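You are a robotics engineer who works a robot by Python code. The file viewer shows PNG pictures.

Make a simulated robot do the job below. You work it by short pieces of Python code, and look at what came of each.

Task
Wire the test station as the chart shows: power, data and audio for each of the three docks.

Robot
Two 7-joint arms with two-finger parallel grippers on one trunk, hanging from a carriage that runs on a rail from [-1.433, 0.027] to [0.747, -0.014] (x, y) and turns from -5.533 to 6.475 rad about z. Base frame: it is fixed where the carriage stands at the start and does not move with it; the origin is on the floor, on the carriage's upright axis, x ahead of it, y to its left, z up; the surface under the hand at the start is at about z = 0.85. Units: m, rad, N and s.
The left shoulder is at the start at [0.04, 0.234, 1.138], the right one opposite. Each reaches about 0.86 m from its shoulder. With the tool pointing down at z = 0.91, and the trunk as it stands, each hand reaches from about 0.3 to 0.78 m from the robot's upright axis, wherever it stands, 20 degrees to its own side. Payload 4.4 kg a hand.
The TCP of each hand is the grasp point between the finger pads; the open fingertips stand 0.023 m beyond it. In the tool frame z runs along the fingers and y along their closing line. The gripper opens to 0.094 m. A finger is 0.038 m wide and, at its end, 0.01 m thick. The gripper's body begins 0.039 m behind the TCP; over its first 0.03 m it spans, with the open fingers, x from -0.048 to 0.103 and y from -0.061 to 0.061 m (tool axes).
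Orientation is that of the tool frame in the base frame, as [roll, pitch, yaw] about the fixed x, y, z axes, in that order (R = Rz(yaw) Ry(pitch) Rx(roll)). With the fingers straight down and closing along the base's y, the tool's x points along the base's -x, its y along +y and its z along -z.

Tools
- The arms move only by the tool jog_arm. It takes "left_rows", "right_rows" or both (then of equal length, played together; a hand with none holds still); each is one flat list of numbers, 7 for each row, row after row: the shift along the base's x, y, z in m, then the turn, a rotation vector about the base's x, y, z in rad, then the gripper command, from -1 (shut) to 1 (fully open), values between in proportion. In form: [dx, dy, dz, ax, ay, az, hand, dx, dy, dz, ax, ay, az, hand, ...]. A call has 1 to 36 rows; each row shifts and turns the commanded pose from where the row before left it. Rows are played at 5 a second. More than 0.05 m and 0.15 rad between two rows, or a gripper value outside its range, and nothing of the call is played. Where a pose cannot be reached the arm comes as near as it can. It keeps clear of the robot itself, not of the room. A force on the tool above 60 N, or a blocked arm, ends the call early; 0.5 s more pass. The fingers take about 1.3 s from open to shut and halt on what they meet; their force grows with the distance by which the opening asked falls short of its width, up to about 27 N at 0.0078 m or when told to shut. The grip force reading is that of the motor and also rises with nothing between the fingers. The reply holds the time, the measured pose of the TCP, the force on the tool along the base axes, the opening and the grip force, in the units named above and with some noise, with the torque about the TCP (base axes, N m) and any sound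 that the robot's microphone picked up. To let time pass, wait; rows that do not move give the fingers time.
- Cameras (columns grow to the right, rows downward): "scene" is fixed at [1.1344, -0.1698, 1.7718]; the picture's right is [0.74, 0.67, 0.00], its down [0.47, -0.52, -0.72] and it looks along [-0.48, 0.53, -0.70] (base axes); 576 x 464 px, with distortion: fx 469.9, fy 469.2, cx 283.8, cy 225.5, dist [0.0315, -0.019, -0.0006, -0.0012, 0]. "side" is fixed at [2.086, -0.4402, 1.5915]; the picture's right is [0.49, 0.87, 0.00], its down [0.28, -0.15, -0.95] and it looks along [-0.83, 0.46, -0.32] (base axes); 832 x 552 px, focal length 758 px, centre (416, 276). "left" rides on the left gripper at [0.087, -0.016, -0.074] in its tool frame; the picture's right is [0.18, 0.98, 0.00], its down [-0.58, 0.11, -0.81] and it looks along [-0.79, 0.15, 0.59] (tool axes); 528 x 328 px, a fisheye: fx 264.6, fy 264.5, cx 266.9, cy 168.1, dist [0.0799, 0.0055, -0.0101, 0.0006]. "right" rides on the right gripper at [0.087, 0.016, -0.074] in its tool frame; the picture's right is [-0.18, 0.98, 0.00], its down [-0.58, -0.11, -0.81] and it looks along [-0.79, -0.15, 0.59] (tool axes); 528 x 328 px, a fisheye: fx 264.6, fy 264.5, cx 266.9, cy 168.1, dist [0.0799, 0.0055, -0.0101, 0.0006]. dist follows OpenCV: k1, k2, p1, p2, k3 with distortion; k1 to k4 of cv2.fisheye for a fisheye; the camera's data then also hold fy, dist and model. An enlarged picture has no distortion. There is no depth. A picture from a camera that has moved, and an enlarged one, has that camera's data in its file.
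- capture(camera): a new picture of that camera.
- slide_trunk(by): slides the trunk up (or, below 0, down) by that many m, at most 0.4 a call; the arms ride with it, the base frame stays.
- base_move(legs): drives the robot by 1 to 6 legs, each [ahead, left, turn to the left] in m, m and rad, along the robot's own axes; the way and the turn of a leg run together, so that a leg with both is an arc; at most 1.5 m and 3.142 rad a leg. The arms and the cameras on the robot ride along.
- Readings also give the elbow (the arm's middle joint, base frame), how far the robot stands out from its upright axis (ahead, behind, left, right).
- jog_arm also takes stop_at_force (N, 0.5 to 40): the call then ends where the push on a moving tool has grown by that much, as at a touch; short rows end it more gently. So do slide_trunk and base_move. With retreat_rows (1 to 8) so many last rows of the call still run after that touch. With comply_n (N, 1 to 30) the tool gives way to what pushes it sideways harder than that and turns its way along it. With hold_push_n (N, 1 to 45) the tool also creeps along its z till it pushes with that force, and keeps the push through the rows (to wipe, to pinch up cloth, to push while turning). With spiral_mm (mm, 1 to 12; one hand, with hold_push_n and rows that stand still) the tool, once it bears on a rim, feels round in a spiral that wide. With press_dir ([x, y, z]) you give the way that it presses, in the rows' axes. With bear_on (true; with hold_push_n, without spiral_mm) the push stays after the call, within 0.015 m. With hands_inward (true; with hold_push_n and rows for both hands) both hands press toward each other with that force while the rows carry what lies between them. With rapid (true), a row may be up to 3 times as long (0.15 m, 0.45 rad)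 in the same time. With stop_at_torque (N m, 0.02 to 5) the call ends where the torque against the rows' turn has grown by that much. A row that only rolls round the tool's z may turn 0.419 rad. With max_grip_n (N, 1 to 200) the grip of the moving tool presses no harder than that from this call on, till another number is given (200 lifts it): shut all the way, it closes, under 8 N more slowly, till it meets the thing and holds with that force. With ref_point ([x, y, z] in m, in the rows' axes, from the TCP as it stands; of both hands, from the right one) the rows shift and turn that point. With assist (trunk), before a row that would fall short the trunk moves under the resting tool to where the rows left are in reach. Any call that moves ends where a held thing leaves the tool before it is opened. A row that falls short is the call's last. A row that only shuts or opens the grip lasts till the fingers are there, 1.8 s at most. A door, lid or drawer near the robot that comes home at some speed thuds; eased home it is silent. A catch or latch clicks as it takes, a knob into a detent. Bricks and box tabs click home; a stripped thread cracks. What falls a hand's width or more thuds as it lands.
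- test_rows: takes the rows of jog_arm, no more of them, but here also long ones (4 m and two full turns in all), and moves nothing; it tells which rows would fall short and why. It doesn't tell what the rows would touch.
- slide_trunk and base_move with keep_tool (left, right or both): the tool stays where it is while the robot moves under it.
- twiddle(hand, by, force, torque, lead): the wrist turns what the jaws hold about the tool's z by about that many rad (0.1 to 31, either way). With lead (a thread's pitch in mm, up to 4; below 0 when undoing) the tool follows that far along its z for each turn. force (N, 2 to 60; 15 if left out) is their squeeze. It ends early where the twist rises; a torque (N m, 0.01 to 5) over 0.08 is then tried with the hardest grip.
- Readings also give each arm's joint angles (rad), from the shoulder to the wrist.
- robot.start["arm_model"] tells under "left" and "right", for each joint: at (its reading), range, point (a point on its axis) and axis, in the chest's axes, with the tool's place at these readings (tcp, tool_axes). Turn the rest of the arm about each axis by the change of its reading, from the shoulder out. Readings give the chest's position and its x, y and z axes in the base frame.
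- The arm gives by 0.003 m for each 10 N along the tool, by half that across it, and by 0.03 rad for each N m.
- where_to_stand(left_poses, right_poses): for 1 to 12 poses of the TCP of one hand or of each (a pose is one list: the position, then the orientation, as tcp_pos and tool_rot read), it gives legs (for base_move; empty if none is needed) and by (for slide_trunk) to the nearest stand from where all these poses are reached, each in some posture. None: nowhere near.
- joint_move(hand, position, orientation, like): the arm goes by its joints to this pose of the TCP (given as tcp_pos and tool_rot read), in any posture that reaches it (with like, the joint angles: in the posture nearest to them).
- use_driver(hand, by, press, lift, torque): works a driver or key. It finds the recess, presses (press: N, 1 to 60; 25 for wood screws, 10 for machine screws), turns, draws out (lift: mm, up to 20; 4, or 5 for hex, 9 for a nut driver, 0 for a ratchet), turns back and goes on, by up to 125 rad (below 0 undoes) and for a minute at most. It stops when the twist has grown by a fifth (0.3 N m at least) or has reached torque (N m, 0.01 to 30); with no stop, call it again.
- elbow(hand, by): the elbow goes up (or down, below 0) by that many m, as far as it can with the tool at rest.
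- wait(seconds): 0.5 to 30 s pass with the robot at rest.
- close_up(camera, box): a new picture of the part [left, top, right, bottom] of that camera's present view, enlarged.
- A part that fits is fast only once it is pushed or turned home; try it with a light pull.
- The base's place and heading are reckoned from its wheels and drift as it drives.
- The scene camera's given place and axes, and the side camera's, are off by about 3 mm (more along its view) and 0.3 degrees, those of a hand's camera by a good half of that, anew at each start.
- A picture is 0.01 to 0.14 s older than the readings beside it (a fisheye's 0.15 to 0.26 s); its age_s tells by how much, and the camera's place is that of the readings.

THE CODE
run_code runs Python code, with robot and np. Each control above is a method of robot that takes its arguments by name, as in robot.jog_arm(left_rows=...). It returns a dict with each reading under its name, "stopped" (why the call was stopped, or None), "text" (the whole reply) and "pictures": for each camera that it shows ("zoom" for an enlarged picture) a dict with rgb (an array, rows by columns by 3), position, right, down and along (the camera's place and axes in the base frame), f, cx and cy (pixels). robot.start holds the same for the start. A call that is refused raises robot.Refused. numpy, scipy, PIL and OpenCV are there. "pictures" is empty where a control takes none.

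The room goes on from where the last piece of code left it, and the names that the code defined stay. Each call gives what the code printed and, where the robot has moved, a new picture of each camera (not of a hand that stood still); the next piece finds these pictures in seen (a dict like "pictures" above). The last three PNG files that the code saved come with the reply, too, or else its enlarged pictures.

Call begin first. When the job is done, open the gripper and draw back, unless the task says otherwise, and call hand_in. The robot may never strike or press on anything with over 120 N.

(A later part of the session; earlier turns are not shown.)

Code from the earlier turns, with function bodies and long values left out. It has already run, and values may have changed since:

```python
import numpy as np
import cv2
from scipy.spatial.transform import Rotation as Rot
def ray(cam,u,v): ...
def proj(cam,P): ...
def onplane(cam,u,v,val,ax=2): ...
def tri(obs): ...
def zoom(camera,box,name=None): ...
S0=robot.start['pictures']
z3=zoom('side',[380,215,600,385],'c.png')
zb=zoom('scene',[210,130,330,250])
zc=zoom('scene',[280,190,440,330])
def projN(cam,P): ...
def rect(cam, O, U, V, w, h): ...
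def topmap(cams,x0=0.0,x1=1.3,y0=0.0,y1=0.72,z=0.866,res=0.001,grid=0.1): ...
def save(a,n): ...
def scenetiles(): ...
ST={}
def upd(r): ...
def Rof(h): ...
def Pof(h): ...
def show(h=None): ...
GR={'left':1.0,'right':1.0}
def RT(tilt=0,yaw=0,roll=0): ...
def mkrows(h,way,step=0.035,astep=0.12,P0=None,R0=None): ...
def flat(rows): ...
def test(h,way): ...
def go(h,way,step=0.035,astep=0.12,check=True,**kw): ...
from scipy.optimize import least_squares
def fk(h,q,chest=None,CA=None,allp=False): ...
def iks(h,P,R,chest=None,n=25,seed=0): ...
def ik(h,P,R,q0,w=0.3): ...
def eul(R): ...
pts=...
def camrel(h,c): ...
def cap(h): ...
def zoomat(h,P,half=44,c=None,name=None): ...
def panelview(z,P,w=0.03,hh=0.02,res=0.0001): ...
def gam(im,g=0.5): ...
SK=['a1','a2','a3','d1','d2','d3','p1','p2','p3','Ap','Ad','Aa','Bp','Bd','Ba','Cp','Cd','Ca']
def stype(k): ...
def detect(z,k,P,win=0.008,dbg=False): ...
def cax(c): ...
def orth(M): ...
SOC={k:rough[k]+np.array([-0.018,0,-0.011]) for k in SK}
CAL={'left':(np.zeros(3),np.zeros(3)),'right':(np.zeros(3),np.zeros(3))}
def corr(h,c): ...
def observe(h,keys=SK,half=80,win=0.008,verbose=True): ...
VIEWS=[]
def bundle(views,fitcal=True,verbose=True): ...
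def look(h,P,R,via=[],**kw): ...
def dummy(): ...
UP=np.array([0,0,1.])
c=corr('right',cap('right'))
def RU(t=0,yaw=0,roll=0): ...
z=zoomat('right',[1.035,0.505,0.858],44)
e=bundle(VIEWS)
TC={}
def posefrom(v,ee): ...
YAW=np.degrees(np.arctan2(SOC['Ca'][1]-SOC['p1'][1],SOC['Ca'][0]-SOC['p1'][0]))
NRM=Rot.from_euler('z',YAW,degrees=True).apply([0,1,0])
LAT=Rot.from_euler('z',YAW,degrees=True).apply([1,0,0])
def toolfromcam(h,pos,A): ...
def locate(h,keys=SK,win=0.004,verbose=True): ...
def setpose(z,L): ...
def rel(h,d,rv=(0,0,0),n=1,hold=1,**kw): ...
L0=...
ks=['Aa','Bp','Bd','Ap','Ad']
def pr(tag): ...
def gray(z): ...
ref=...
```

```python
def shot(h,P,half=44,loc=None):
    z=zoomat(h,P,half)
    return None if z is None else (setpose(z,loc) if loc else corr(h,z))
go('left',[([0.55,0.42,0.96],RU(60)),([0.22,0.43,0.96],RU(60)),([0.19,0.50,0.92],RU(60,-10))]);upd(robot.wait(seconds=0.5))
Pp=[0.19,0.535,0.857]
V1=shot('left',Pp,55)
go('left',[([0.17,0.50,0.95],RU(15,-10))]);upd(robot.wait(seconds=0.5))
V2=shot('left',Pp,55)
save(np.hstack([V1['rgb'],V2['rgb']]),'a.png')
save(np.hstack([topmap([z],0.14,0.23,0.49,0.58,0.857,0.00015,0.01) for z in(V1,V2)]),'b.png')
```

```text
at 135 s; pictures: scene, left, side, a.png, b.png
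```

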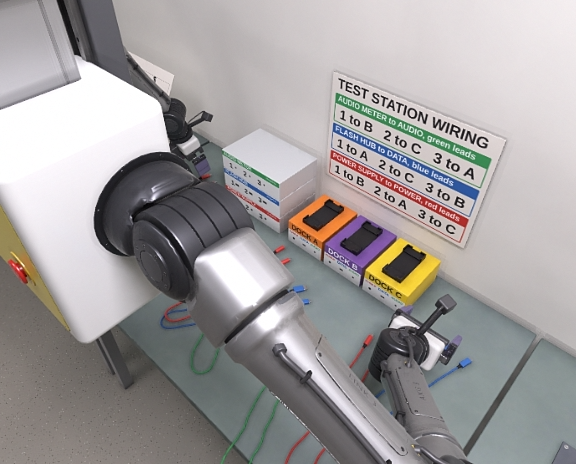

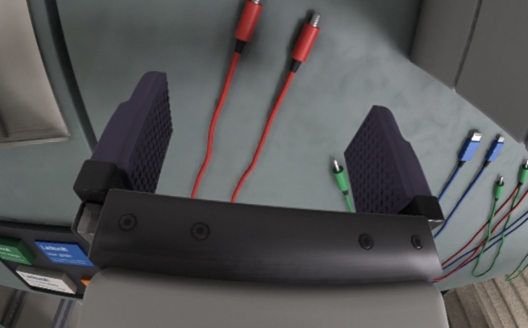

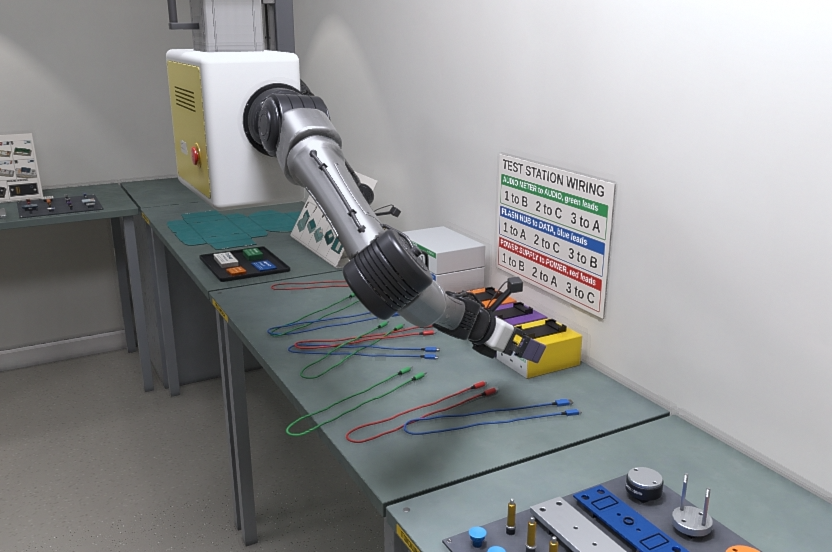

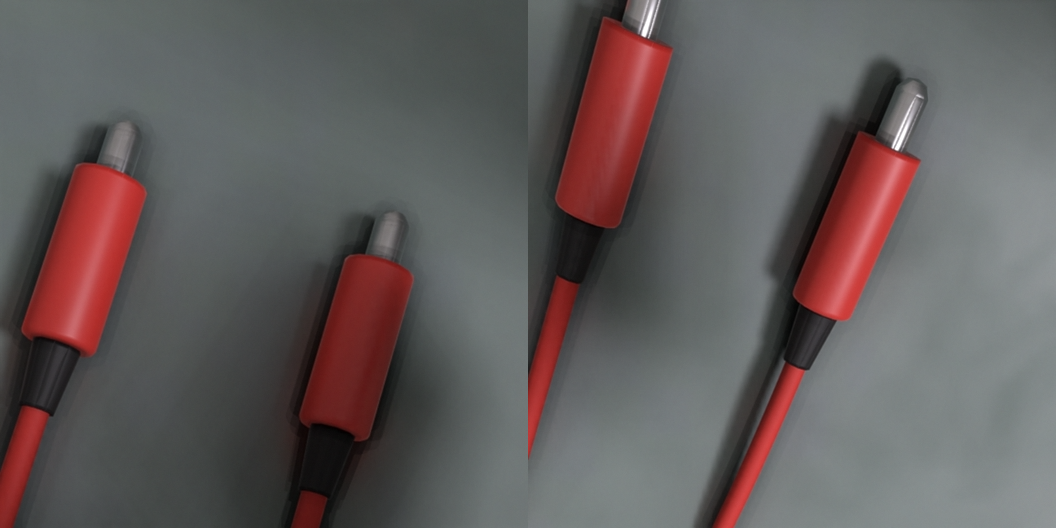

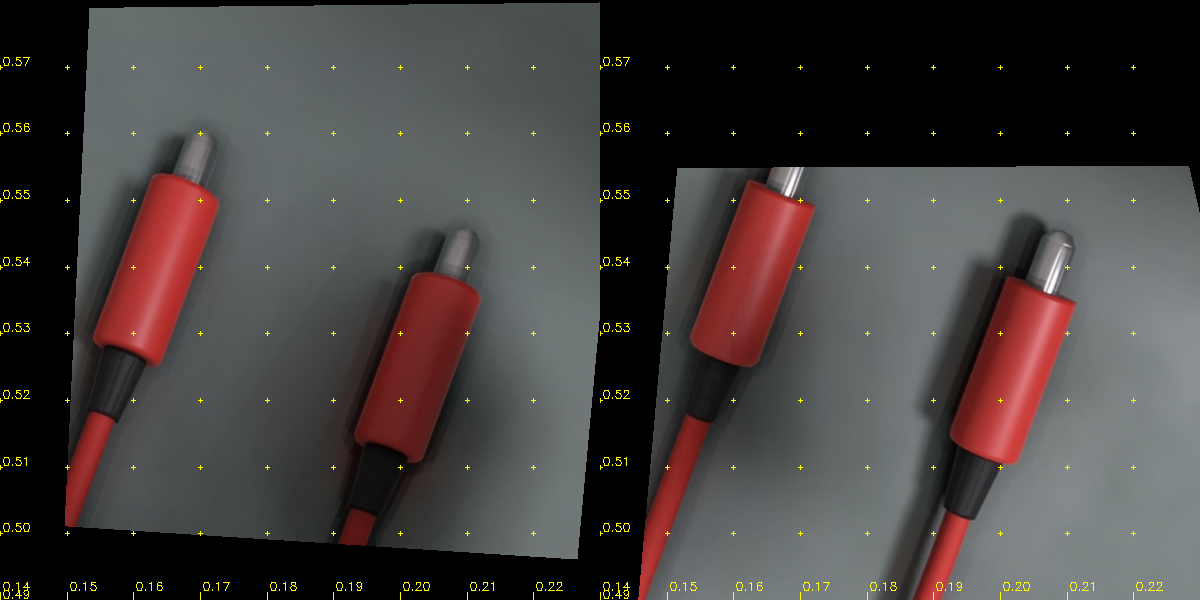

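```python
PL={'p':dict(col='r',r=0.0055,L=0.026,pin=0.0095,pr=0.00275),'a':dict(col='g',r=0.005,L=0.026,pin=0.014,pr=0.00175),
    'A':dict(col='b',w=0.016,h=0.008,L=0.026,pin=0.0115,pw=0.012,ph=0.0045),'C':dict(col='b',w=0.012,h=0.0065,L=0.025,pin=0.007,pw=0.0083,ph=0.0025)}
def halfh(t): m=PL[t]; return m['r'] if 'r' in m else m['h']/2
def halfw(t): m=PL[t]; return m['r'] if 'r' in m else m['w']/2
def bodypts(m):
    # plug frame: x lateral, y axis (forward), z up; origin at shoulder centre
    pts=[]
    if 'r' in m:
        a=np.linspace(0,2*np.pi,48,endpoint=False);b=0.0005
        for y,r in((0,m['r']-b),(-b,m['r']),(-m['L']+b,m['r']),(-m['L'],m['r']-b)): pts.append(np.stack([r*np.cos(a),a*0+y,r*np.sin(a)],1))
        return np.vstack(pts)
    b=0.0013;D=np.array([[np.cos(e)*np.cos(a),np.cos(e)*np.sin(a),np.sin(e)] for a in(0,np.pi/4,np.pi/2) for e in(0,np.pi/4,np.pi/2)])*b
    for sx in(-1,1):
        for sy in(-1,1):
            for sz in(-1,1): pts.append(np.array([0,-m['L']/2,0])+(np.array([m['w']/2-b,m['L']/2-b,m['h']/2-b])+D)*[sx,sy,sz])
    return np.vstack(pts)
def pinpts(m):
    if 'r' in m:
        a=np.linspace(0,2*np.pi,24,endpoint=False)
        return np.vstack([np.stack([r*np.cos(a),a*0+y,r*np.sin(a)],1) for y,r in((0,m['pr']),(m['pin']-0.002,m['pr']),(m['pin'],m['pr']*0.5))])
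    return np.array([[sx*(m['pw']/2-k),y,sz*(m['ph']/2-k)] for sx in(-1,1) for sz in(-1,1) for y,k in((0,0),(m['pin']-0.002,0),(m['pin'],0.0007))])
def cmask(rgb,col):
    im=cv2.GaussianBlur(rgb.astype(np.float32),(0,0),0.8);R,G,B=im[...,0],im[...,1],im[...,2];s=R+G+B+25
    if col=='r': return (R-np.maximum(G,B))/s>0.13
    if col=='g': return ((G-np.maximum(R,B))/s>0.055)&((G-R)/s>0.11)
    return ((B-R)/s>0.17)&((G-R)/s>0.04)
def RP(yaw,pitch=0,roll=0): return Rot.from_euler('ZXY',[yaw,pitch,roll],degrees=True).as_matrix()
def hullpx(z,S,R,pts):
    u,v=projN(z,S+pts@R.T);p=np.stack([u,v],1);i=cv2.convexHull(p.astype(np.float32),returnPoints=False)[:,0];return p[i]
def sdist(H,p):
    E=np.roll(H,-1,0)-H;l=np.linalg.norm(E,axis=1);k=l>1e-6;E=E[k]/l[k,None];H=H[k];N=np.stack([E[:,1],-E[:,0]],1)
    if ((H.mean(0)-H)*N).sum(1).mean()>0: N=-N
    return ((p[:,None,:]-H[None])*N[None]).sum(2).max(1)
def blob(z,col,C,rad,excl=None):
    m=cmask(z['rgb'],col).astype(np.uint8);scale=z['f']/np.linalg.norm(C-z['position'])
    k=int(0.0052*scale)|1;ker=cv2.getStructuringElement(cv2.MORPH_ELLIPSE,(k,k))
    m=cv2.morphologyEx(m,cv2.MORPH_CLOSE,np.ones((3,3),np.uint8))
    mo=cv2.morphologyEx(m,cv2.MORPH_OPEN,ker);n,lab,st,cen=cv2.connectedComponentsWithStats(mo)
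    if n<2: return None
    p=proj(z,C);d=np.linalg.norm(cen[1:]-p,axis=1)+1e4*(st[1:,4]<(0.007*scale)**2);i=1+np.argmin(d)
    if d[i-1]>rad*scale: return None
    mk=(cv2.dilate((lab==i).astype(np.uint8),np.ones((k//2|1,k//2|1),np.uint8))&m).astype(np.uint8)
    cs=cv2.findContours(mk,cv2.RETR_EXTERNAL,cv2.CHAIN_APPROX_NONE)[0];c=max(cs,key=len)[:,0,:].astype(float)
    H,W=m.shape;c=c[(c[:,0]>1)&(c[:,1]>1)&(c[:,0]<W-2)&(c[:,1]<H-2)]
    return c[::2],cen[i],np.argwhere(lab==i)[::7,::-1].astype(float)
def fitplug(zs,t,S0,yaw0,pitch0=0,roll0=0,free=('x','y','yaw'),rad=0.018,init=True,prior=None):
    m=dict(PL[t]);S0=np.array(S0,float);cs=[]
    C0=S0-RP(yaw0,pitch0)[:,1]*m['L']/2
    for z in zs:
        b=blob(z,m['col'],C0,rad)
        if b is None: raise RuntimeError('no blob')
        cs.append(b)
    if init:
        z=zs[0];pp=np.array([onplane(z,u,v,C0[2]) for u,v in cs[0][2][::8]]);c=pp.mean(0);w,V=np.linalg.eigh(np.cov((pp-c)[:,:2].T));a=V[:,1]
        if a@RP(yaw0)[:2,1]<0:a=-a
        yaw0=np.degrees(np.arctan2(-a[0],a[1]));S0=c+RP(yaw0,pitch0)[:,1]*m['L']/2;S0[2]=C0[2]
    val=dict(x=S0[0],y=S0[1],z=S0[2],yaw=yaw0,pitch=pitch0,roll=roll0,**{k:m[k] for k in('r','L','w','h') if k in m})
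    sc={k:(1.0 if k in('yaw','pitch','roll') else 0.001) for k in val}
    def un(x):
        v=dict(val)
        for k,a in zip(free,x): v[k]=val[k]+a*sc[k]
        mm=dict(m);mm.update({k:v[k] for k in('r','L','w','h') if k in m});return np.array([v['x'],v['y'],v['z']]),RP(v['yaw'],v['pitch'],v['roll']),mm,v
    def f(x):
        S,R,mm,v=un(x);bp=bodypts(mm);r=[]
        for z,c in zip(zs,cs):
            d=sdist(hullpx(z,S,R,bp),c[0])+0.5; r.append(d)
        return np.concatenate(r)
    x=np.zeros(len(free))
    for fs in(8,3,1.2): x=least_squares(f,x,loss='cauchy',f_scale=fs,diff_step=None,x_scale=1.0).x
    S,R,mm,v=un(x);r=f(x)
    return dict(S=S,R=R,m=mm,v=v,t=t,inl=float((np.abs(r)<2).mean()),out=float((r>3).mean()),yaw=v['yaw'],pitch=v['pitch'])
def overlay(z,F,extra=[]):
    im=np.ascontiguousarray(gam(z['rgb'],0.75))
    for pts,col in((bodypts(F['m']),(255,255,0)),(pinpts(F['m']),(0,255,255))):
        H=hullpx(z,F['S'],F['R'],pts);cv2.polylines(im,[np.round(H*16).astype(np.int32)],True,col,1,cv2.LINE_AA,4)
    for P in extra:
        p=proj(z,P);cv2.drawMarker(im,(int(round(p[0])),int(round(p[1]))),(255,0,255),cv2.MARKER_CROSS,9,1)
    return im
F=fitplug([V1,V2],'p',[0.206,0.537,0.857],-19,free=('x','y','z','yaw','pitch','r','L'));print(F['v'],F['inl'],F['out'])
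save(np.hstack([overlay(V1,F),overlay(V2,F)]),'a.png')
for V in(V1,V2):
    F=fitplug([V],'p',[0.206,0.537,0.857],-19);print(F['v'],F['inl'],F['out'])
```

```text
{'x': np.float64(0.20684399013406546), 'y': np.float64(0.5370319248895185), 'z': np.float64(0.8551137838187339), 'yaw': np.float64(-20.777703856219606), 'pitch': np.float64(-3.3468902724988077), 'roll': 0, 'r': np.float64(0.005696584756016202), 'L': np.float64(0.026553996010077897)} 0.6810344827586207 0.010775862068965518
{'x': np.float64(0.20692629318593753), 'y': np.float64(0.5370161258381713), 'z': np.float64(0.857), 'yaw': np.float64(-20.88763918792298), 'pitch': 0, 'roll': 0, 'r': 0.0055, 'L': 0.026} 0.7291666666666666 0.10833333333333334
{'x': np.float64(0.20605893800946348), 'y': np.float64(0.5367766195346441), 'z': np.float64(0.857), 'yaw': np.float64(-20.288868629573408), 'pitch': 0, 'roll': 0, 'r': 0.0055, 'L': 0.026} 0.9241071428571429 0.0
at 135 s; pictures: a.png
```

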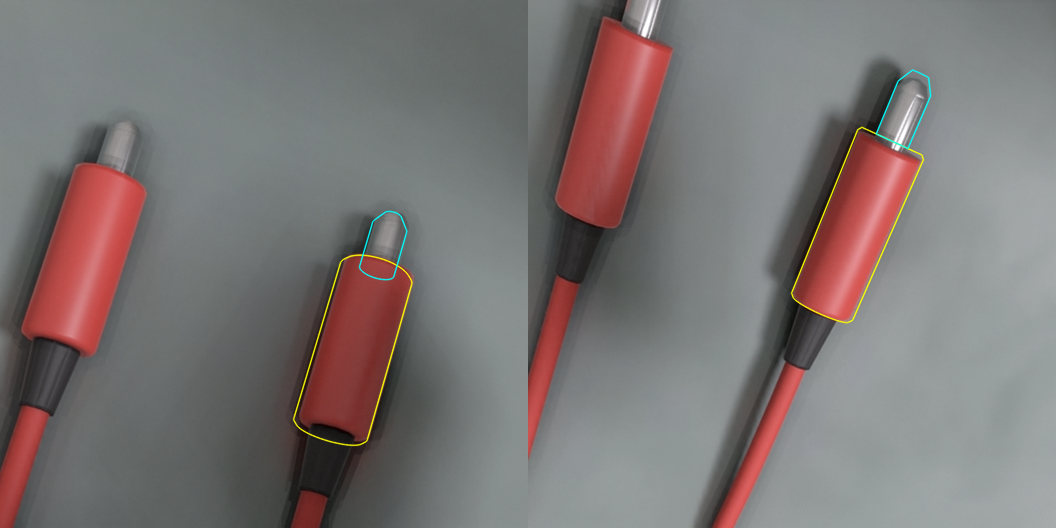

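```python
from scipy.ndimage import map_coordinates
def score(rgb,col):
    im=cv2.GaussianBlur(rgb.astype(np.float32),(0,0),0.9);R,G,B=im[...,0],im[...,1],im[...,2]
    return {'r':R-(G+B)/2,'g':G-R*0.75-B*0.25,'b':B-R+0.8*(G-R)}[col]
def edgepts(z,sc,H,rng):
    pts=[];c=H.mean(0);Hh,W=sc.shape;t=np.arange(-rng,rng+.01,0.5)
    E=np.roll(H,-1,0)-H;l=np.linalg.norm(E,axis=1);cum=np.r_[0,np.cumsum(l)]
    for s in np.arange(0,cum[-1],3.0):
        i=min(np.searchsorted(cum,s,side='right')-1,len(l)-1)
        if l[i]<1e-6: continue
        e=E[i]/l[i];p=H[i]+e*(s-cum[i]);n=np.array([e[1],-e[0]]);n=n if n@(p-c)>0 else -n
        q=p+t[:,None]*n
        if q.min()<1 or q[:,0].max()>W-2 or q[:,1].max()>Hh-2: continue
        v=map_coordinates(sc,[q[:,1],q[:,0]],order=1);g=v[:-4]-v[4:];j=np.argmax(g)
        if 0<j<len(g)-1:
            den=g[j-1]-2*g[j]+g[j+1];o=0.5*(g[j-1]-g[j+1])/den if den<0 else 0
            pts.append(np.r_[p+n*(t[j+2]+0.5*o),g[j]])
    pts=np.array(pts)
    return pts[pts[:,2]>0.25*np.percentile(pts[:,2],80),:2]
def cmask(rgb,col):
    im=cv2.GaussianBlur(rgb.astype(np.float32),(0,0),0.8);R,G,B=im[...,0],im[...,1],im[...,2];s=R+G+B+25
    if col=='r': return (R-np.maximum(G,B))/s>0.2
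    if col=='g': return ((G-np.maximum(R,B))/s>0.055)&((G-R)/s>0.11)
    return ((B-R)/s>0.17)&((G-R)/s>0.04)
def refine(zs,F,free,rngs=(9,5,3),prior={}):
    m=dict(F['m']);val=dict(F['v']);sc={k:(1.0 if k in('yaw','pitch','roll') else 0.001) for k in val};scs=[score(z['rgb'],m['col']) for z in zs]
    def un(x):
        v=dict(val)
        for k,a in zip(free,x): v[k]=val[k]+a*sc[k]
        mm=dict(m);mm.update({k:v[k] for k in('r','L','w','h') if k in m});return np.array([v['x'],v['y'],v['z']]),RP(v['yaw'],v['pitch'],v['roll']),mm,v
    x=np.zeros(len(free))
    for rng in rngs:
        S,R,mm,v=un(x);ep=[edgepts(z,s,hullpx(z,S,R,bodypts(mm)),rng+1) for z,s in zip(zs,scs)]
        def f(x):
            S,R,mm,v=un(x);bp=bodypts(mm)
            return np.concatenate([sdist(hullpx(z,S,R,bp),p) for z,p in zip(zs,ep)])
        x=least_squares(f,x,loss='cauchy',f_scale=rng/5+0.2).x
    S,R,mm,v=un(x);r=f(x)
    return dict(S=S,R=R,m=mm,v=v,t=F['t'],inl=float((np.abs(r)<1.2).mean()),n=len(r),yaw=v['yaw'],pitch=v['pitch'])
def fitp(zs,t,S0,yaw0,free=('x','y','yaw'),**kw): return refine(zs,fitplug(zs,t,S0,yaw0,**kw),free)
def pv(F): return ' '.join('%s=%.2f'%(k,a*(1 if k in('yaw','pitch','roll') else 1000)) for k,a in F['v'].items())+' inl %.2f n %d'%(F['inl'],F['n'])
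F=fitp([V1,V2],'p',[0.206,0.537,0.857],-19,free=('x','y','z','yaw','pitch','r','L'));print(pv(F))
save(np.hstack([overlay(V1,F),overlay(V2,F)]),'a.png')
for V in(V1,V2):
    print(pv(fitp([V],'p',[0.206,0.537,0.857],-19,free=('x','y','yaw','r','L'))))
```

```text
x=207.70 y=538.05 z=853.41 yaw=-20.12 pitch=1.40 roll=0.00 r=5.53 L=28.26 inl 0.99 n 278
x=206.94 y=536.90 z=857.00 yaw=-20.30 pitch=0.00 roll=0.00 r=5.43 L=25.98 inl 1.00 n 146
x=206.00 y=536.16 z=857.00 yaw=-20.39 pitch=0.00 roll=0.00 r=5.39 L=25.14 inl 0.97 n 154
at 135 s; pictures: a.png
```

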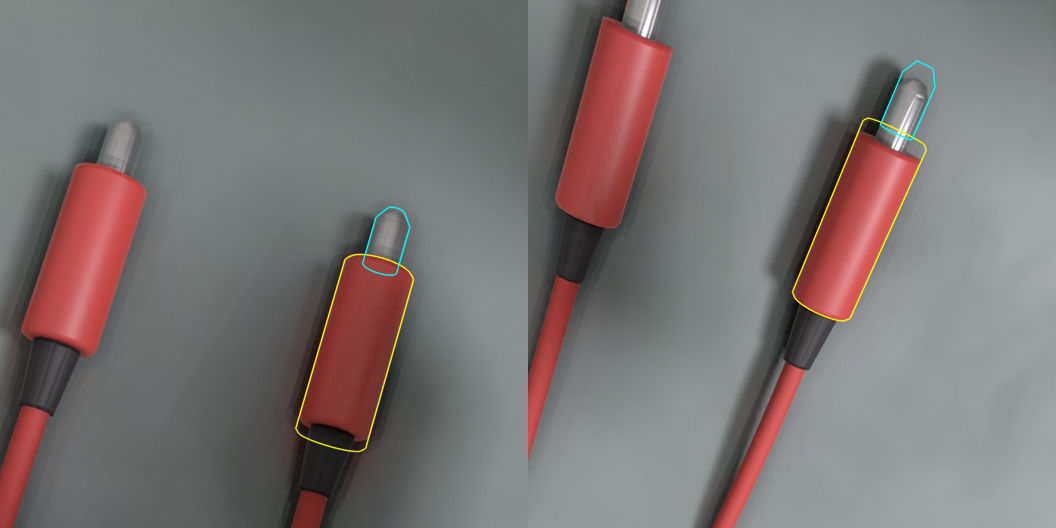

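```python
FIX={}
for j,name in enumerate(('scene','side')):
    c=S0[name];A0=orth(cax(c));p0=np.array(c['position']);obs=[]
    for k in SK:
        z,u,v=pts[k][j];o,d=ray(z,u,v);obs.append((k,A0.T@d))
    def f(x):
        A=Rot.from_rotvec(x[:3]).as_matrix()@A0;r=[x[:3]/0.008,x[3:]/0.012]
        for k,d in obs:
            q=A.T@(SOC[k]-p0-x[3:]);r.append((q/np.linalg.norm(q)-d)/0.0004)
        return np.concatenate(r)
    s=least_squares(f,np.zeros(6),x_scale=1e-3);print(name,s.x,np.abs(s.fun[6:]).max()*0.4)
    FIX[name]=dict(pos=p0+s.x[3:],A=Rot.from_rotvec(s.x[:3]).as_matrix()@A0)
def fz(name,P,half,asp=None):
    c=setpose(S0[name],FIX[name]);u,v=proj(c,P);H,W=c['rgb'].shape[:2];hv=half*H/W
    l=np.clip(u-half,0,W-2*half);t=np.clip(v-hv,0,H-2*hv)
    return setpose(zoom(name,[l,t,l+2*half,t+2*hv]),FIX[name])
ZT=0.851
go('left',[([0.19,0.45,0.99],RU(50)),([0.54,0.42,0.99],RU(50))]);upd(robot.wait(seconds=0.5))
c=corr('left',cap('left'));z=shot('left',[0.56,0.43,0.857],90)
save(topmap([c,z],0.3,0.8,0.25,0.56,0.856,0.0005,0.05),'a.png')
```

```text
Traceback (most recent call last):
  File "code30", line 5, in <module>
    z,u,v=pts[k][j];o,d=ray(z,u,v);obs.append((k,A0.T@d))
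          ~~~^^^
TypeError: list indices must be integers or slices, not str
at 135 s; pictures: none, as the robot has not moved
```

```python
PIX={'Cp':((zc,320,325),(z3,455,452)),'Cd':((zc,361.5,352),(z3,485,471)),'Ca':((zc,404.5,380.5),(z3,517,492)),
'Bp':((zc,189.5,237.5),(z3,359,393)),'Bd':((zc,226,262),(z3,385,409)),'Ba':((zc,264.5,287),(z3,413,426)),
'Ap':((zc,70.5,159),(z3,273,334)),'Ad':((zc,104.5,181),(z3,297,350)),'Aa':((zc,139,204.5),(z3,321,367)),
'a1':((zb,155.5,144.5),(z3,144,114)),'a2':((zb,209,176.5),(z3,174,131)),'a3':((zb,265,210.5),(z3,206,147)),
'd1':((zb,162,210),(z3,144,181)),'d2':((zb,214,243),(z3,174,199)),'d3':((zb,268,278),(z3,206,218)),
'p1':((zb,167,272),(z3,144,248)),'p2':((zb,217,306),(z3,174,268)),'p3':((zb,269.5,341),(z3,207,288))}
FIX={}
for j,name in enumerate(('scene','side')):
    c=S0[name];A0=orth(cax(c));p0=np.array(c['position']);obs=[]
    for k in SK:
        z,u,v=PIX[k][j];o,d=ray(z,u,v);obs.append((k,A0.T@d))
    def f(x):
        A=Rot.from_rotvec(x[:3]).as_matrix()@A0;r=[x[:3]/0.008,x[3:]/0.012]
        for k,d in obs:
            q=A.T@(SOC[k]-p0-x[3:]);r.append((q/np.linalg.norm(q)-d)/0.0004)
        return np.concatenate(r)
    s=least_squares(f,np.zeros(6),x_scale=1e-3);print(name,s.x,np.abs(s.fun[6:]).max()*0.4)
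    FIX[name]=dict(pos=p0+s.x[3:],A=Rot.from_rotvec(s.x[:3]).as_matrix()@A0)
def fz(name,P,half):
    c=setpose(S0[name],FIX[name]);u,v=proj(c,P);H,W=c['rgb'].shape[:2];hv=half*H/W
    l=np.clip(u-half,0,W-2*half);t=np.clip(v-hv,0,H-2*hv)
    return setpose(zoom(name,[l,t,l+2*half,t+2*hv]),FIX[name])
ZT=0.851
go('left',[([0.19,0.45,0.99],RU(50)),([0.54,0.42,0.99],RU(50))]);upd(robot.wait(seconds=0.5))
c=corr('left',cap('left'));z=shot('left',[0.56,0.43,0.857],90)
save(topmap([c,z],0.3,0.8,0.25,0.56,0.856,0.0005,0.05),'a.png')
```

```text
scene [ 0.0031  0.0016  0.0035 -0.0004  0.005   0.0003] 0.5005363728650403
side [-0.0021 -0.0041 -0.003  -0.0055  0.0036 -0.0005] 1.1213235352425799
at 139 s; pictures: scene, left, side, a.png
```

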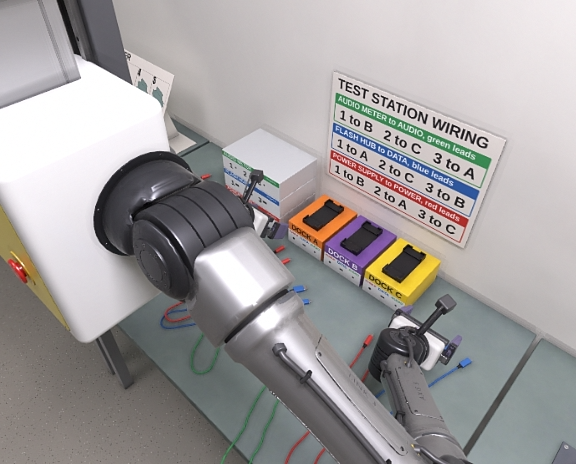

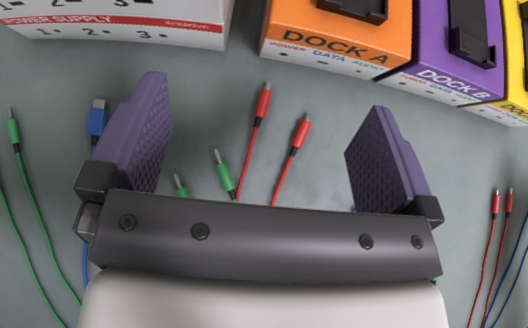

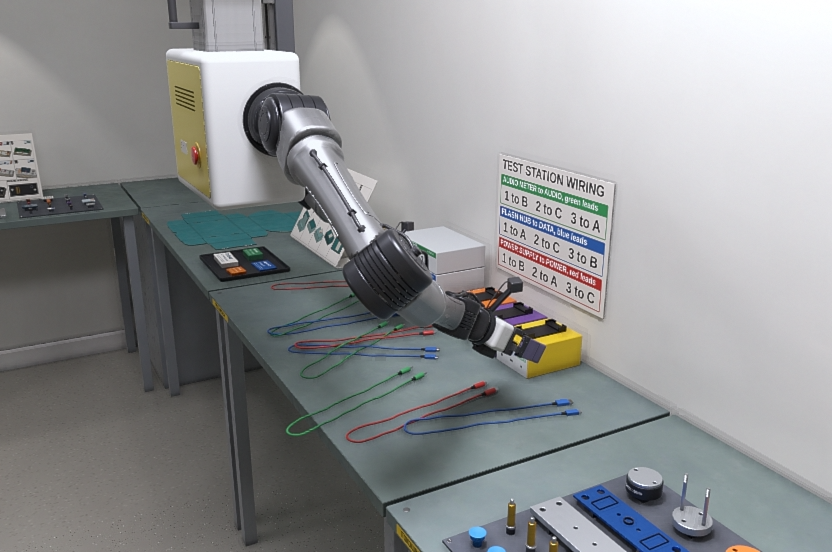

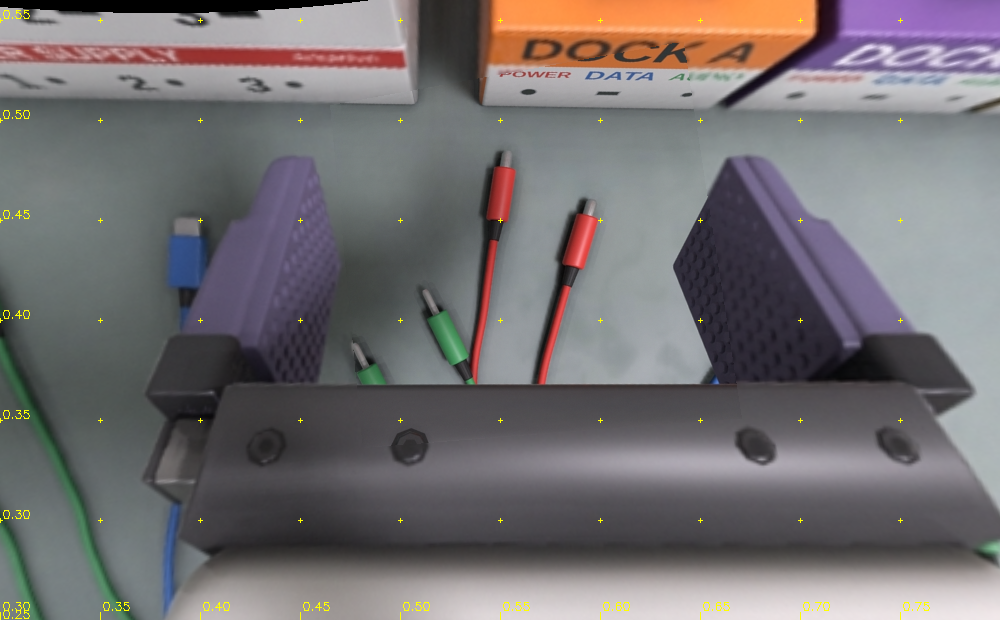

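```python
def hv(w): return float(np.clip(2*w/0.094-1,-1,1))
def setgrip(h,w,hold=1,**kw):
    GR[h]=hv(w) if w>0 else -1.0
    return upd(robot.jog_arm(**{h+'_rows':flat([[0]*6+[GR[h]]]*hold)},**kw))
def front(t): t=np.radians(t);return 0.019*np.cos(t)+0.023*np.sin(t)
def low(t): t=np.radians(t);return 0.019*np.sin(t)+0.023*np.cos(t)
def gpose(F,t,mar,dz):
    P=F['S']-RP(F['yaw'])[:,1]*(front(t)+mar);P[2]=ZT+low(t)+dz;return P,RU(t,F['yaw'])
def camL(h):
    c=corr(h,cap(h));A=orth(cax(c));P,R=toolfromcam(h,c['position'],A);return dict(pos=c['position'],A=A,P=P,R=R)
def seeplug(h,ty,S,yaw,L=None,**kw):
    L=L or camL(h);S=np.array([S[0],S[1],ZT+halfh(ty)])
    z=shot(h,S-RP(yaw)[:,1]*0.010,44,L);F=fitp([z],ty,S,yaw,**kw);return F,z,L
def moveto(h,L,P,R,step=0.01,hold=2,**kw):
    d=P-L['P'];rv=Rot.from_matrix(R@L['R'].T).as_rotvec();n=int(max(1,np.ceil(np.linalg.norm(d)/step),np.ceil(np.linalg.norm(rv)/0.08)))
    return rel(h,d,rv,n=n,hold=hold,**kw)
def hover(h,ty,S,yaw,t=60,mar=0.0006,w=None,dz=0.03,via=[]):
    F=dict(S=np.array([S[0],S[1],ZT+halfh(ty)]),yaw=yaw);P,R=gpose(F,t,mar,dz)
    GR[h]=hv(w or 2*halfw(ty)+0.016)
    go(h,via+[(P+[0,0,0.03],R),(P,R)]);upd(robot.wait(seconds=0.6))
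    F,z,L=seeplug(h,ty,S,yaw);print(pv(F));return F,z,L
h='left'
F,z,L=hover(h,'p',[0.5945,0.452],-14)
L2=locate(h,['Ap','Ad','Aa','Bp','Bd','p3','p2']);F2,z2,_=seeplug(h,'p',F['S'],F['yaw'],L2,free=('x','y','z','yaw'));print(pv(F2))
save(overlay(z,F),'a.png');show(h)
```

```text
x=593.04 y=451.64 z=856.50 yaw=-16.86 pitch=0.00 roll=0.00 r=5.50 L=26.00 inl 0.99 n 202
loc left ['p3', 'Ap', 'Ad', 'Aa', 'Bp', 'Bd'] res 0.13 e [ 0.1  0.2  0.1 -1.   1.  -0.5]
x=592.19 y=452.76 z=855.21 yaw=-16.86 pitch=0.00 roll=0.00 r=5.50 L=26.00 inl 0.98 n 200
left [0.5842 0.4219 0.9093] [ 3.128 -1.049  1.339] F [0.8, -0.2, 0.1] w 0.0267 g 0.0 q [0.744, 0.354, -1.855, 1.604, -0.471, -1.168, -1.288] el [0.2634, 0.2693, 1.1456]
t 141.2 stopped None
at 141 s; pictures: scene, left, side, a.png
```

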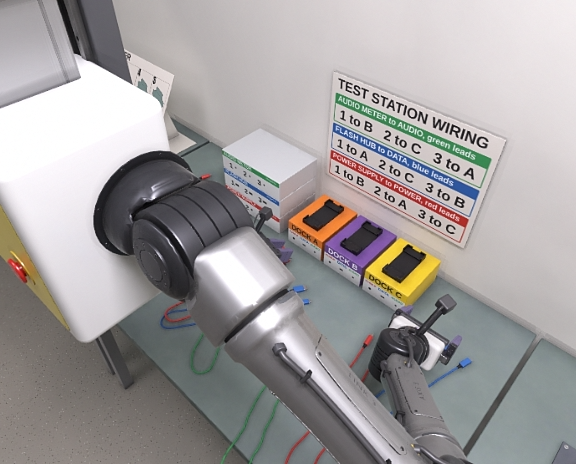

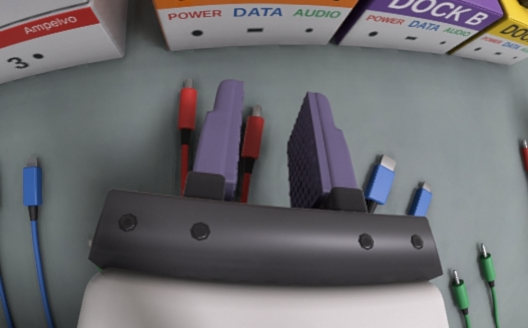

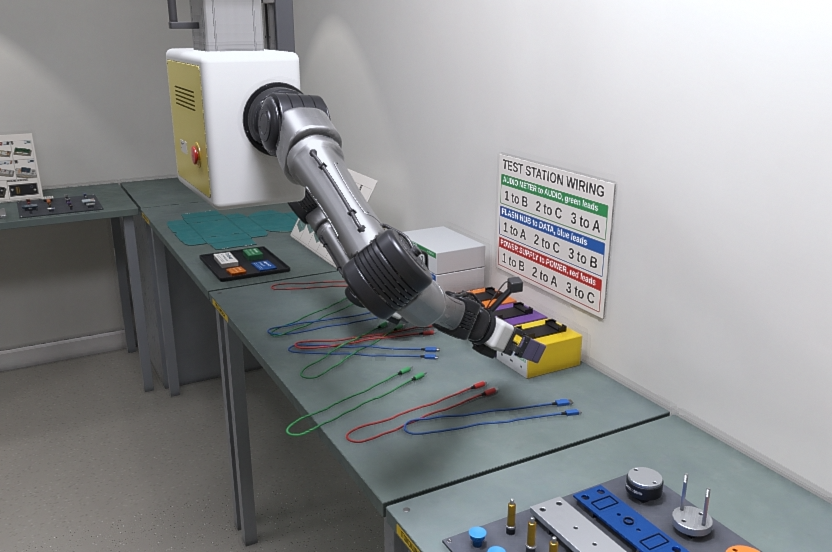

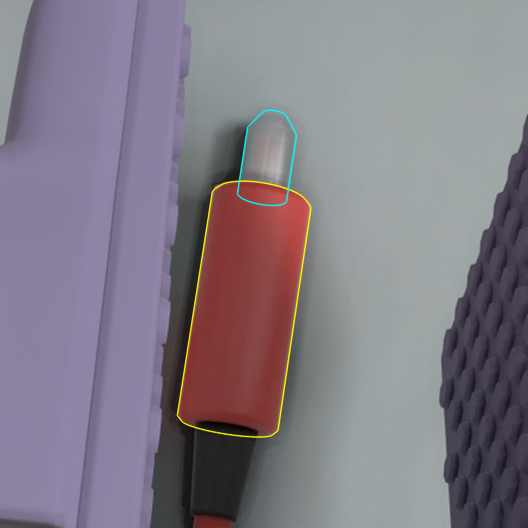

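```python
def intool(L,F):
    # plug shoulder relative to TCP in (lateral, forward, up) of the tool heading
    yv=L['R'][:,1];lat=yv if yv@F['R'][:,0]>0 else -yv;fw=np.cross(UP,lat);fw/=np.linalg.norm(fw);d=F['S']-L['P']
    return np.array([d@lat,d@fw,d[2]]),F['yaw']-np.degrees(np.arctan2(-fw[0],fw[1]))
P,R=gpose(F,60,0.0006,0.004);moveto(h,L,P,R)
F,z,L=seeplug(h,'p',F['S'],F['yaw']);print(pv(F),intool(L,F),L['P'])
P,R=gpose(F,60,0.0006,0.004);P[2]=L['P'][2];moveto(h,L,P,R)
r=rel(h,[0,0,-0.009],n=18,hold=0,stop_at_force=3);print(r['text'][:600])
upd(robot.wait(seconds=0.5));print(ST['left_contact_force'])
L=locate(h,['Ap','Ad','Aa','Bp','Bd','p3','p2']);F,z,L=seeplug(h,'p',F['S'],F['yaw'],L,free=('x','y','z','yaw'));print(pv(F),intool(L,F),L['P'],Rot.from_matrix(L['R']@RU(60,F['yaw']).T).as_rotvec())
save(overlay(z,F),'a.png')
```

```text
x=591.68 y=452.14 z=856.50 yaw=-16.76 pitch=0.00 roll=0.00 r=5.50 L=26.00 inl 0.97 n 238 (array([-0.0007,  0.0294, -0.027 ]), np.float64(0.10974683963932463)) [0.5839 0.4238 0.8835]
STOP stopped in row 13 (left hand): the force on the tool changed by as much as was asked; the commanded pose now lies on the row's line, as far along as the tool got
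time_s: 146.1
left_tcp_pos: [0.5833, 0.4245, 0.8787]
left_tool_rot: [-3.136, -1.048, 1.272]
left_contact_force: [-0.3, -0.1, 0.0]
left_wrist_torque: [0.01, 0.01, -0.02]
left_width: 0.0267
left_gripper_force: 0.1
left_joint angles: [0.719, 0.335, -1.876, 1.492, -0.531, -1.068, -1.241]
left_elbow: [0.2732, 0.2657, 1.1379]
right_tcp_pos: [0.9981, 0.3988, 0.9987]
right_tool_rot: [3.141, -1.048, 1.573]
right_contact_force: [-0.3, 0.6, 0.0]
right_wrist_torque: [0.01, -0.01, -0.01]
right_width: 0.0942
right_gripper_force: 0.0
right_joint angles: [-0.098, 1.147, -0.693, 1.965, -0.517, -0.628, -1.485]

[-0.5, -0.3, -0.1]
loc left [] res -1.00 e [0. 0. 0. 0. 0. 0.]
x=593.62 y=451.12 z=854.97 yaw=-16.77 pitch=0.00 roll=0.00 r=5.50 L=26.00 inl 0.98 n 244 (array([ 0.0006,  0.0298, -0.0225]), np.float64(0.14364296689590006)) [0.5845 0.4228 0.8775] [-0.0005  0.0039 -0.0025]
at 147 s; pictures: scene, left, side, a.png
```

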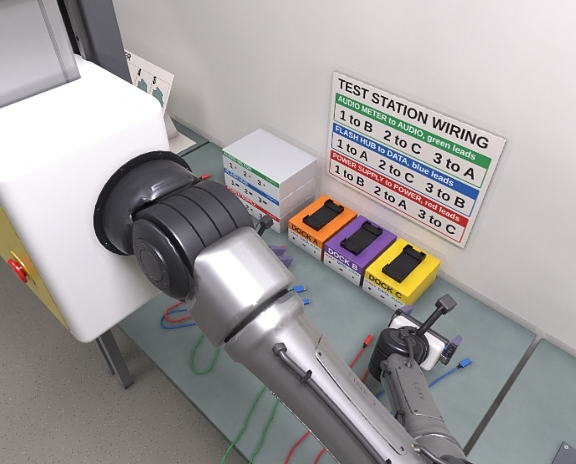

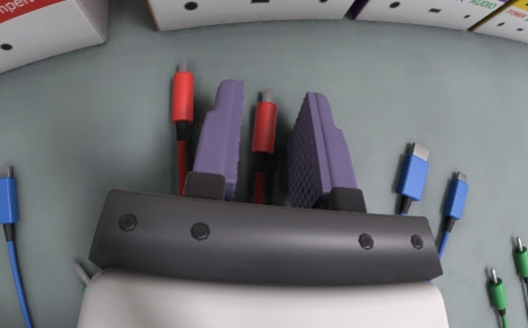

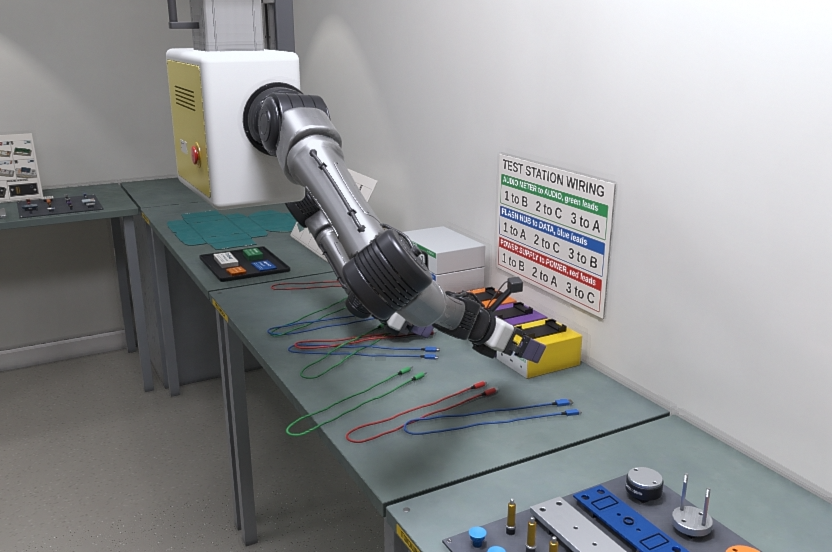

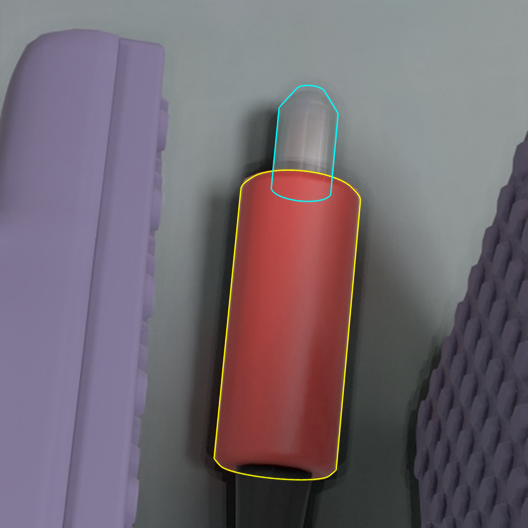

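```python
ZT=0.850
setgrip(h,0,hold=1);upd(robot.wait(seconds=0.5));show(h)
def toolcam(h,z):
    d=dict(z);d['position']=TC[h][0];d['right'],d['down'],d['along']=TC[h][1].T;return d
def vcam(h,z,t):
    # camera in a virtual frame where the tool is at origin with orientation RU(t)
    R=RU(t);d=dict(z);d['position']=R@TC[h][0];d['right'],d['down'],d['along']=(R@TC[h][1]).T;return d
def inhand(h,ty,t,mar=0.0006,free=('x','y','z','yaw'),S0=None):
    S=np.array([0,front(t)+mar,-low(t)+halfh(ty)]) if S0 is None else S0
    c=vcam(h,cap(h),t);u,v=proj(c,S-[0,0.007,0]);l=int(u-44);tp=int(max(0,v-44))
    z=vcam(h,zoom(h,[l,tp,l+88,tp+88]),t)
    F0=dict(m=dict(PL[ty]),t=ty,v=dict(x=S[0],y=S[1],z=S[2],yaw=0.,pitch=0.,roll=0.,**{k:PL[ty][k] for k in('r','L','w','h') if k in PL[ty]}))
    F=refine([z],F0,free,rngs=(20,9,5,3));return F,z
Fa,za=inhand(h,'p',60);print(pv(Fa))
rel(h,[0,0,0.025],n=4,hold=2)
Fb,zb_=inhand(h,'p',60);print(pv(Fb));show(h)
save(np.hstack([overlay(za,Fa),overlay(zb_,Fb)]),'a.png')
```

```text
left [0.5834 0.4245 0.8787] [-3.135 -1.047  1.271] F [-0.4, 0.3, -0.2] w 0.0098 g 26.9 q [0.719, 0.335, -1.876, 1.492, -0.531, -1.068, -1.241] el [0.2732, 0.2657, 1.1379]
t 147.9 stopped None
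x=1.32 y=32.02 z=-28.15 yaw=-0.50 pitch=0.00 roll=0.00 r=5.50 L=26.00 inl 0.97 n 109
x=1.26 y=31.97 z=-28.03 yaw=-0.39 pitch=0.00 roll=0.00 r=5.50 L=26.00 inl 0.91 n 129
left [0.5829 0.4251 0.9024] [-3.135 -1.047  1.271] F [0.2, 1.3, -1.1] w 0.0098 g 26.4 q [0.745, 0.365, -1.864, 1.587, -0.492, -1.108, -1.295] el [0.2594, 0.2678, 1.1487]
t 149.2 stopped None
at 149 s; pictures: scene, left, side, a.png
```

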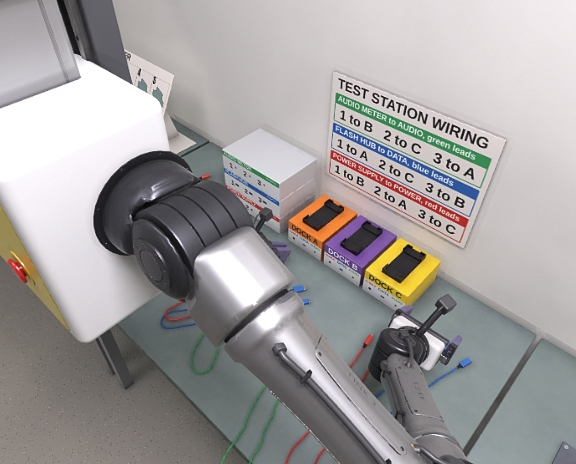

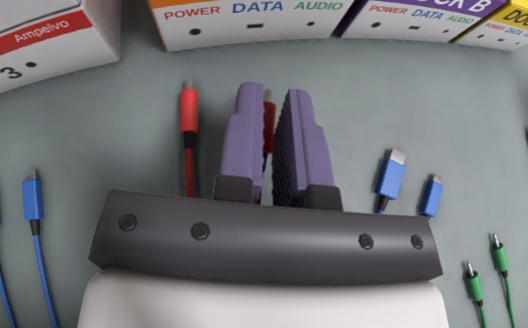

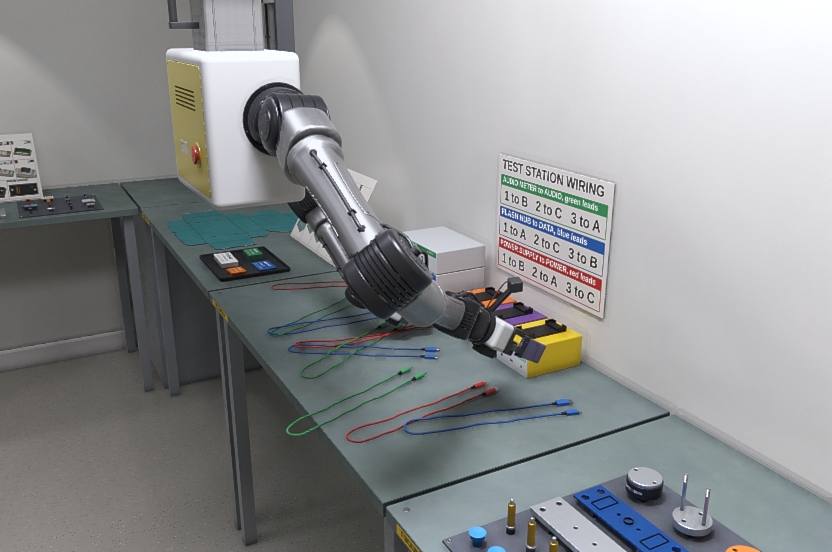

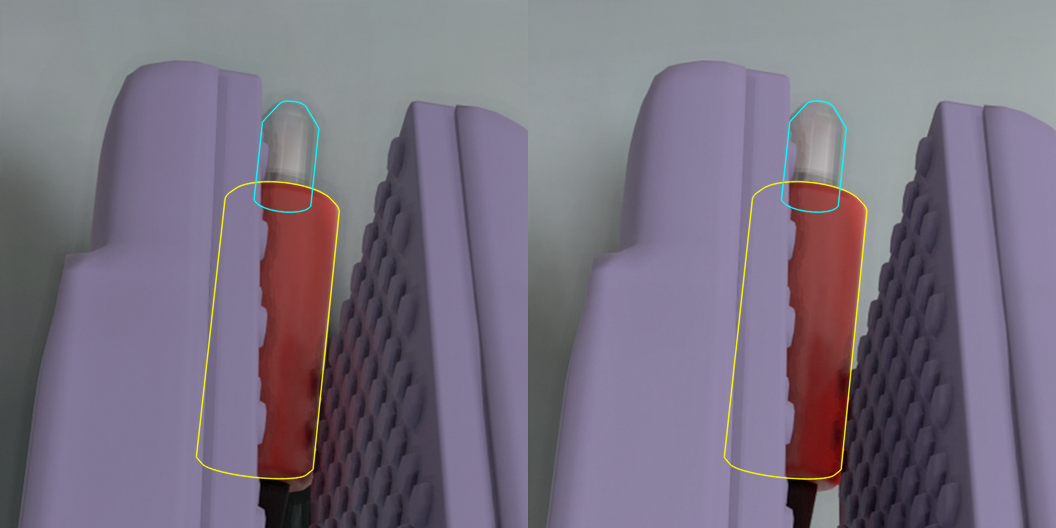

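```python
Fh,zh=inhand(h,'p',60,free=('x','y','yaw'));print(pv(Fh))
def held(F,t): return dict(S=RU(t).T@F['S'],R=RU(t).T@F['R'],t=t,ty=F['t'],m=F['m'])
HP=held(Fh,60)
def target(HP,k,gap):
    Rp=RP(YAW);R=Rp@HP['R'].T;S=SOC[k]-NRM*(HP['m']['pin']+gap);return S-R@HP['S'],R
w=[([1.15,0.40,1.1],RU(60)),([1.17,0.42,1.30],RU(60))];print(test('right',w));go('right',w)
P,R=target(HP,'Bp',0.012)
go(h,[(Pof(h)+[0,-0.005,0.02],None),(P+[0,-0.015,0.025],R),(P+[0,-0.006,0],R),(P,R)],step=0.02);upd(robot.wait(seconds=0.6))
def tiperr(L,HP,k):
    S=L['P']+L['R']@HP['S'];Rp=L['R']@HP['R'];T=S+Rp[:,1]*HP['m']['pin'];d=T-SOC[k];a=Rp[:,1]
    return np.array([d@LAT,d@NRM,d[2]]),np.degrees([np.arcsin(a[2]),-np.arcsin(a@LAT),np.arcsin(-Rp[2,0])]),S,Rp
L=locate(h,['Ad','Aa','Bp','Bd','Ba','Ap','Cp']);d,ang,S,Rp=tiperr(L,HP,'Bp');print(d*1000,ang)
zs=fz('side',SOC['Bp']-NRM*0.02,69)
def big(im,c,half,k=4):
    x,y=int(c[0]),int(c[1]);return cv2.resize(im[max(0,y-half):y+half,max(0,x-half):x+half],None,fx=k,fy=k,interpolation=cv2.INTER_CUBIC)
def upz(z,P,hw,hh,k=4):
    u,v=proj(z,P);d=dict(z);M=np.array([[k,0,k*(hw-u)],[0,k,k*(hh-v)]],float)
    d['rgb']=cv2.warpAffine(np.ascontiguousarray(z['rgb']),M,(2*hw*k,2*hh*k),flags=cv2.INTER_CUBIC);d['f']=z['f']*k;d['cx']=k*(z['cx']+hw-u);d['cy']=k*(z['cy']+hh-v)
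    if 'fy' in z:d['fy']=z['fy']*k
    return d
save(overlay(upz(zs,SOC['Bp']-NRM*0.02,130,80),dict(S=S,R=Rp,m=HP['m']),[SOC[k] for k in SK]),'a.png');show()
```

```text
x=0.32 y=29.81 z=-22.45 yaw=-0.34 pitch=0.00 roll=0.00 r=5.50 L=26.00 inl 0.92 n 130
every row is in reach
loc left ['Ad', 'Aa', 'Ap', 'Bp', 'Bd', 'Ba', 'Cp'] res 0.15 e [ 0.  -0.1 -0.1 -1.5  0.3  0.3]
[ -1.8661 -12.8214  -0.4058] [-0.1365 -0.0142 -0.0051]
left [0.6819 0.4544 0.8955] [ 3.139 -1.045  1.558] F [0.4, -0.4, -0.2] w 0.0098 g 27.2 q [0.677, 0.01, -1.738, 1.204, -0.382, -1.272, -1.279] el [0.3929, 0.2592, 1.1226]
right [1.171  0.4205 1.2982] [ 3.139 -1.047  1.57 ] F [0.0, -0.3, 0.2] w 0.0942 g 0.1 q [0.056, 2.126, -0.721, 2.033, -0.92, -0.262, -0.255] el [1.1625, 0.0374, 1.6015]
t 155.3 stopped None
at 155 s; pictures: scene, right, left, side, a.png
```

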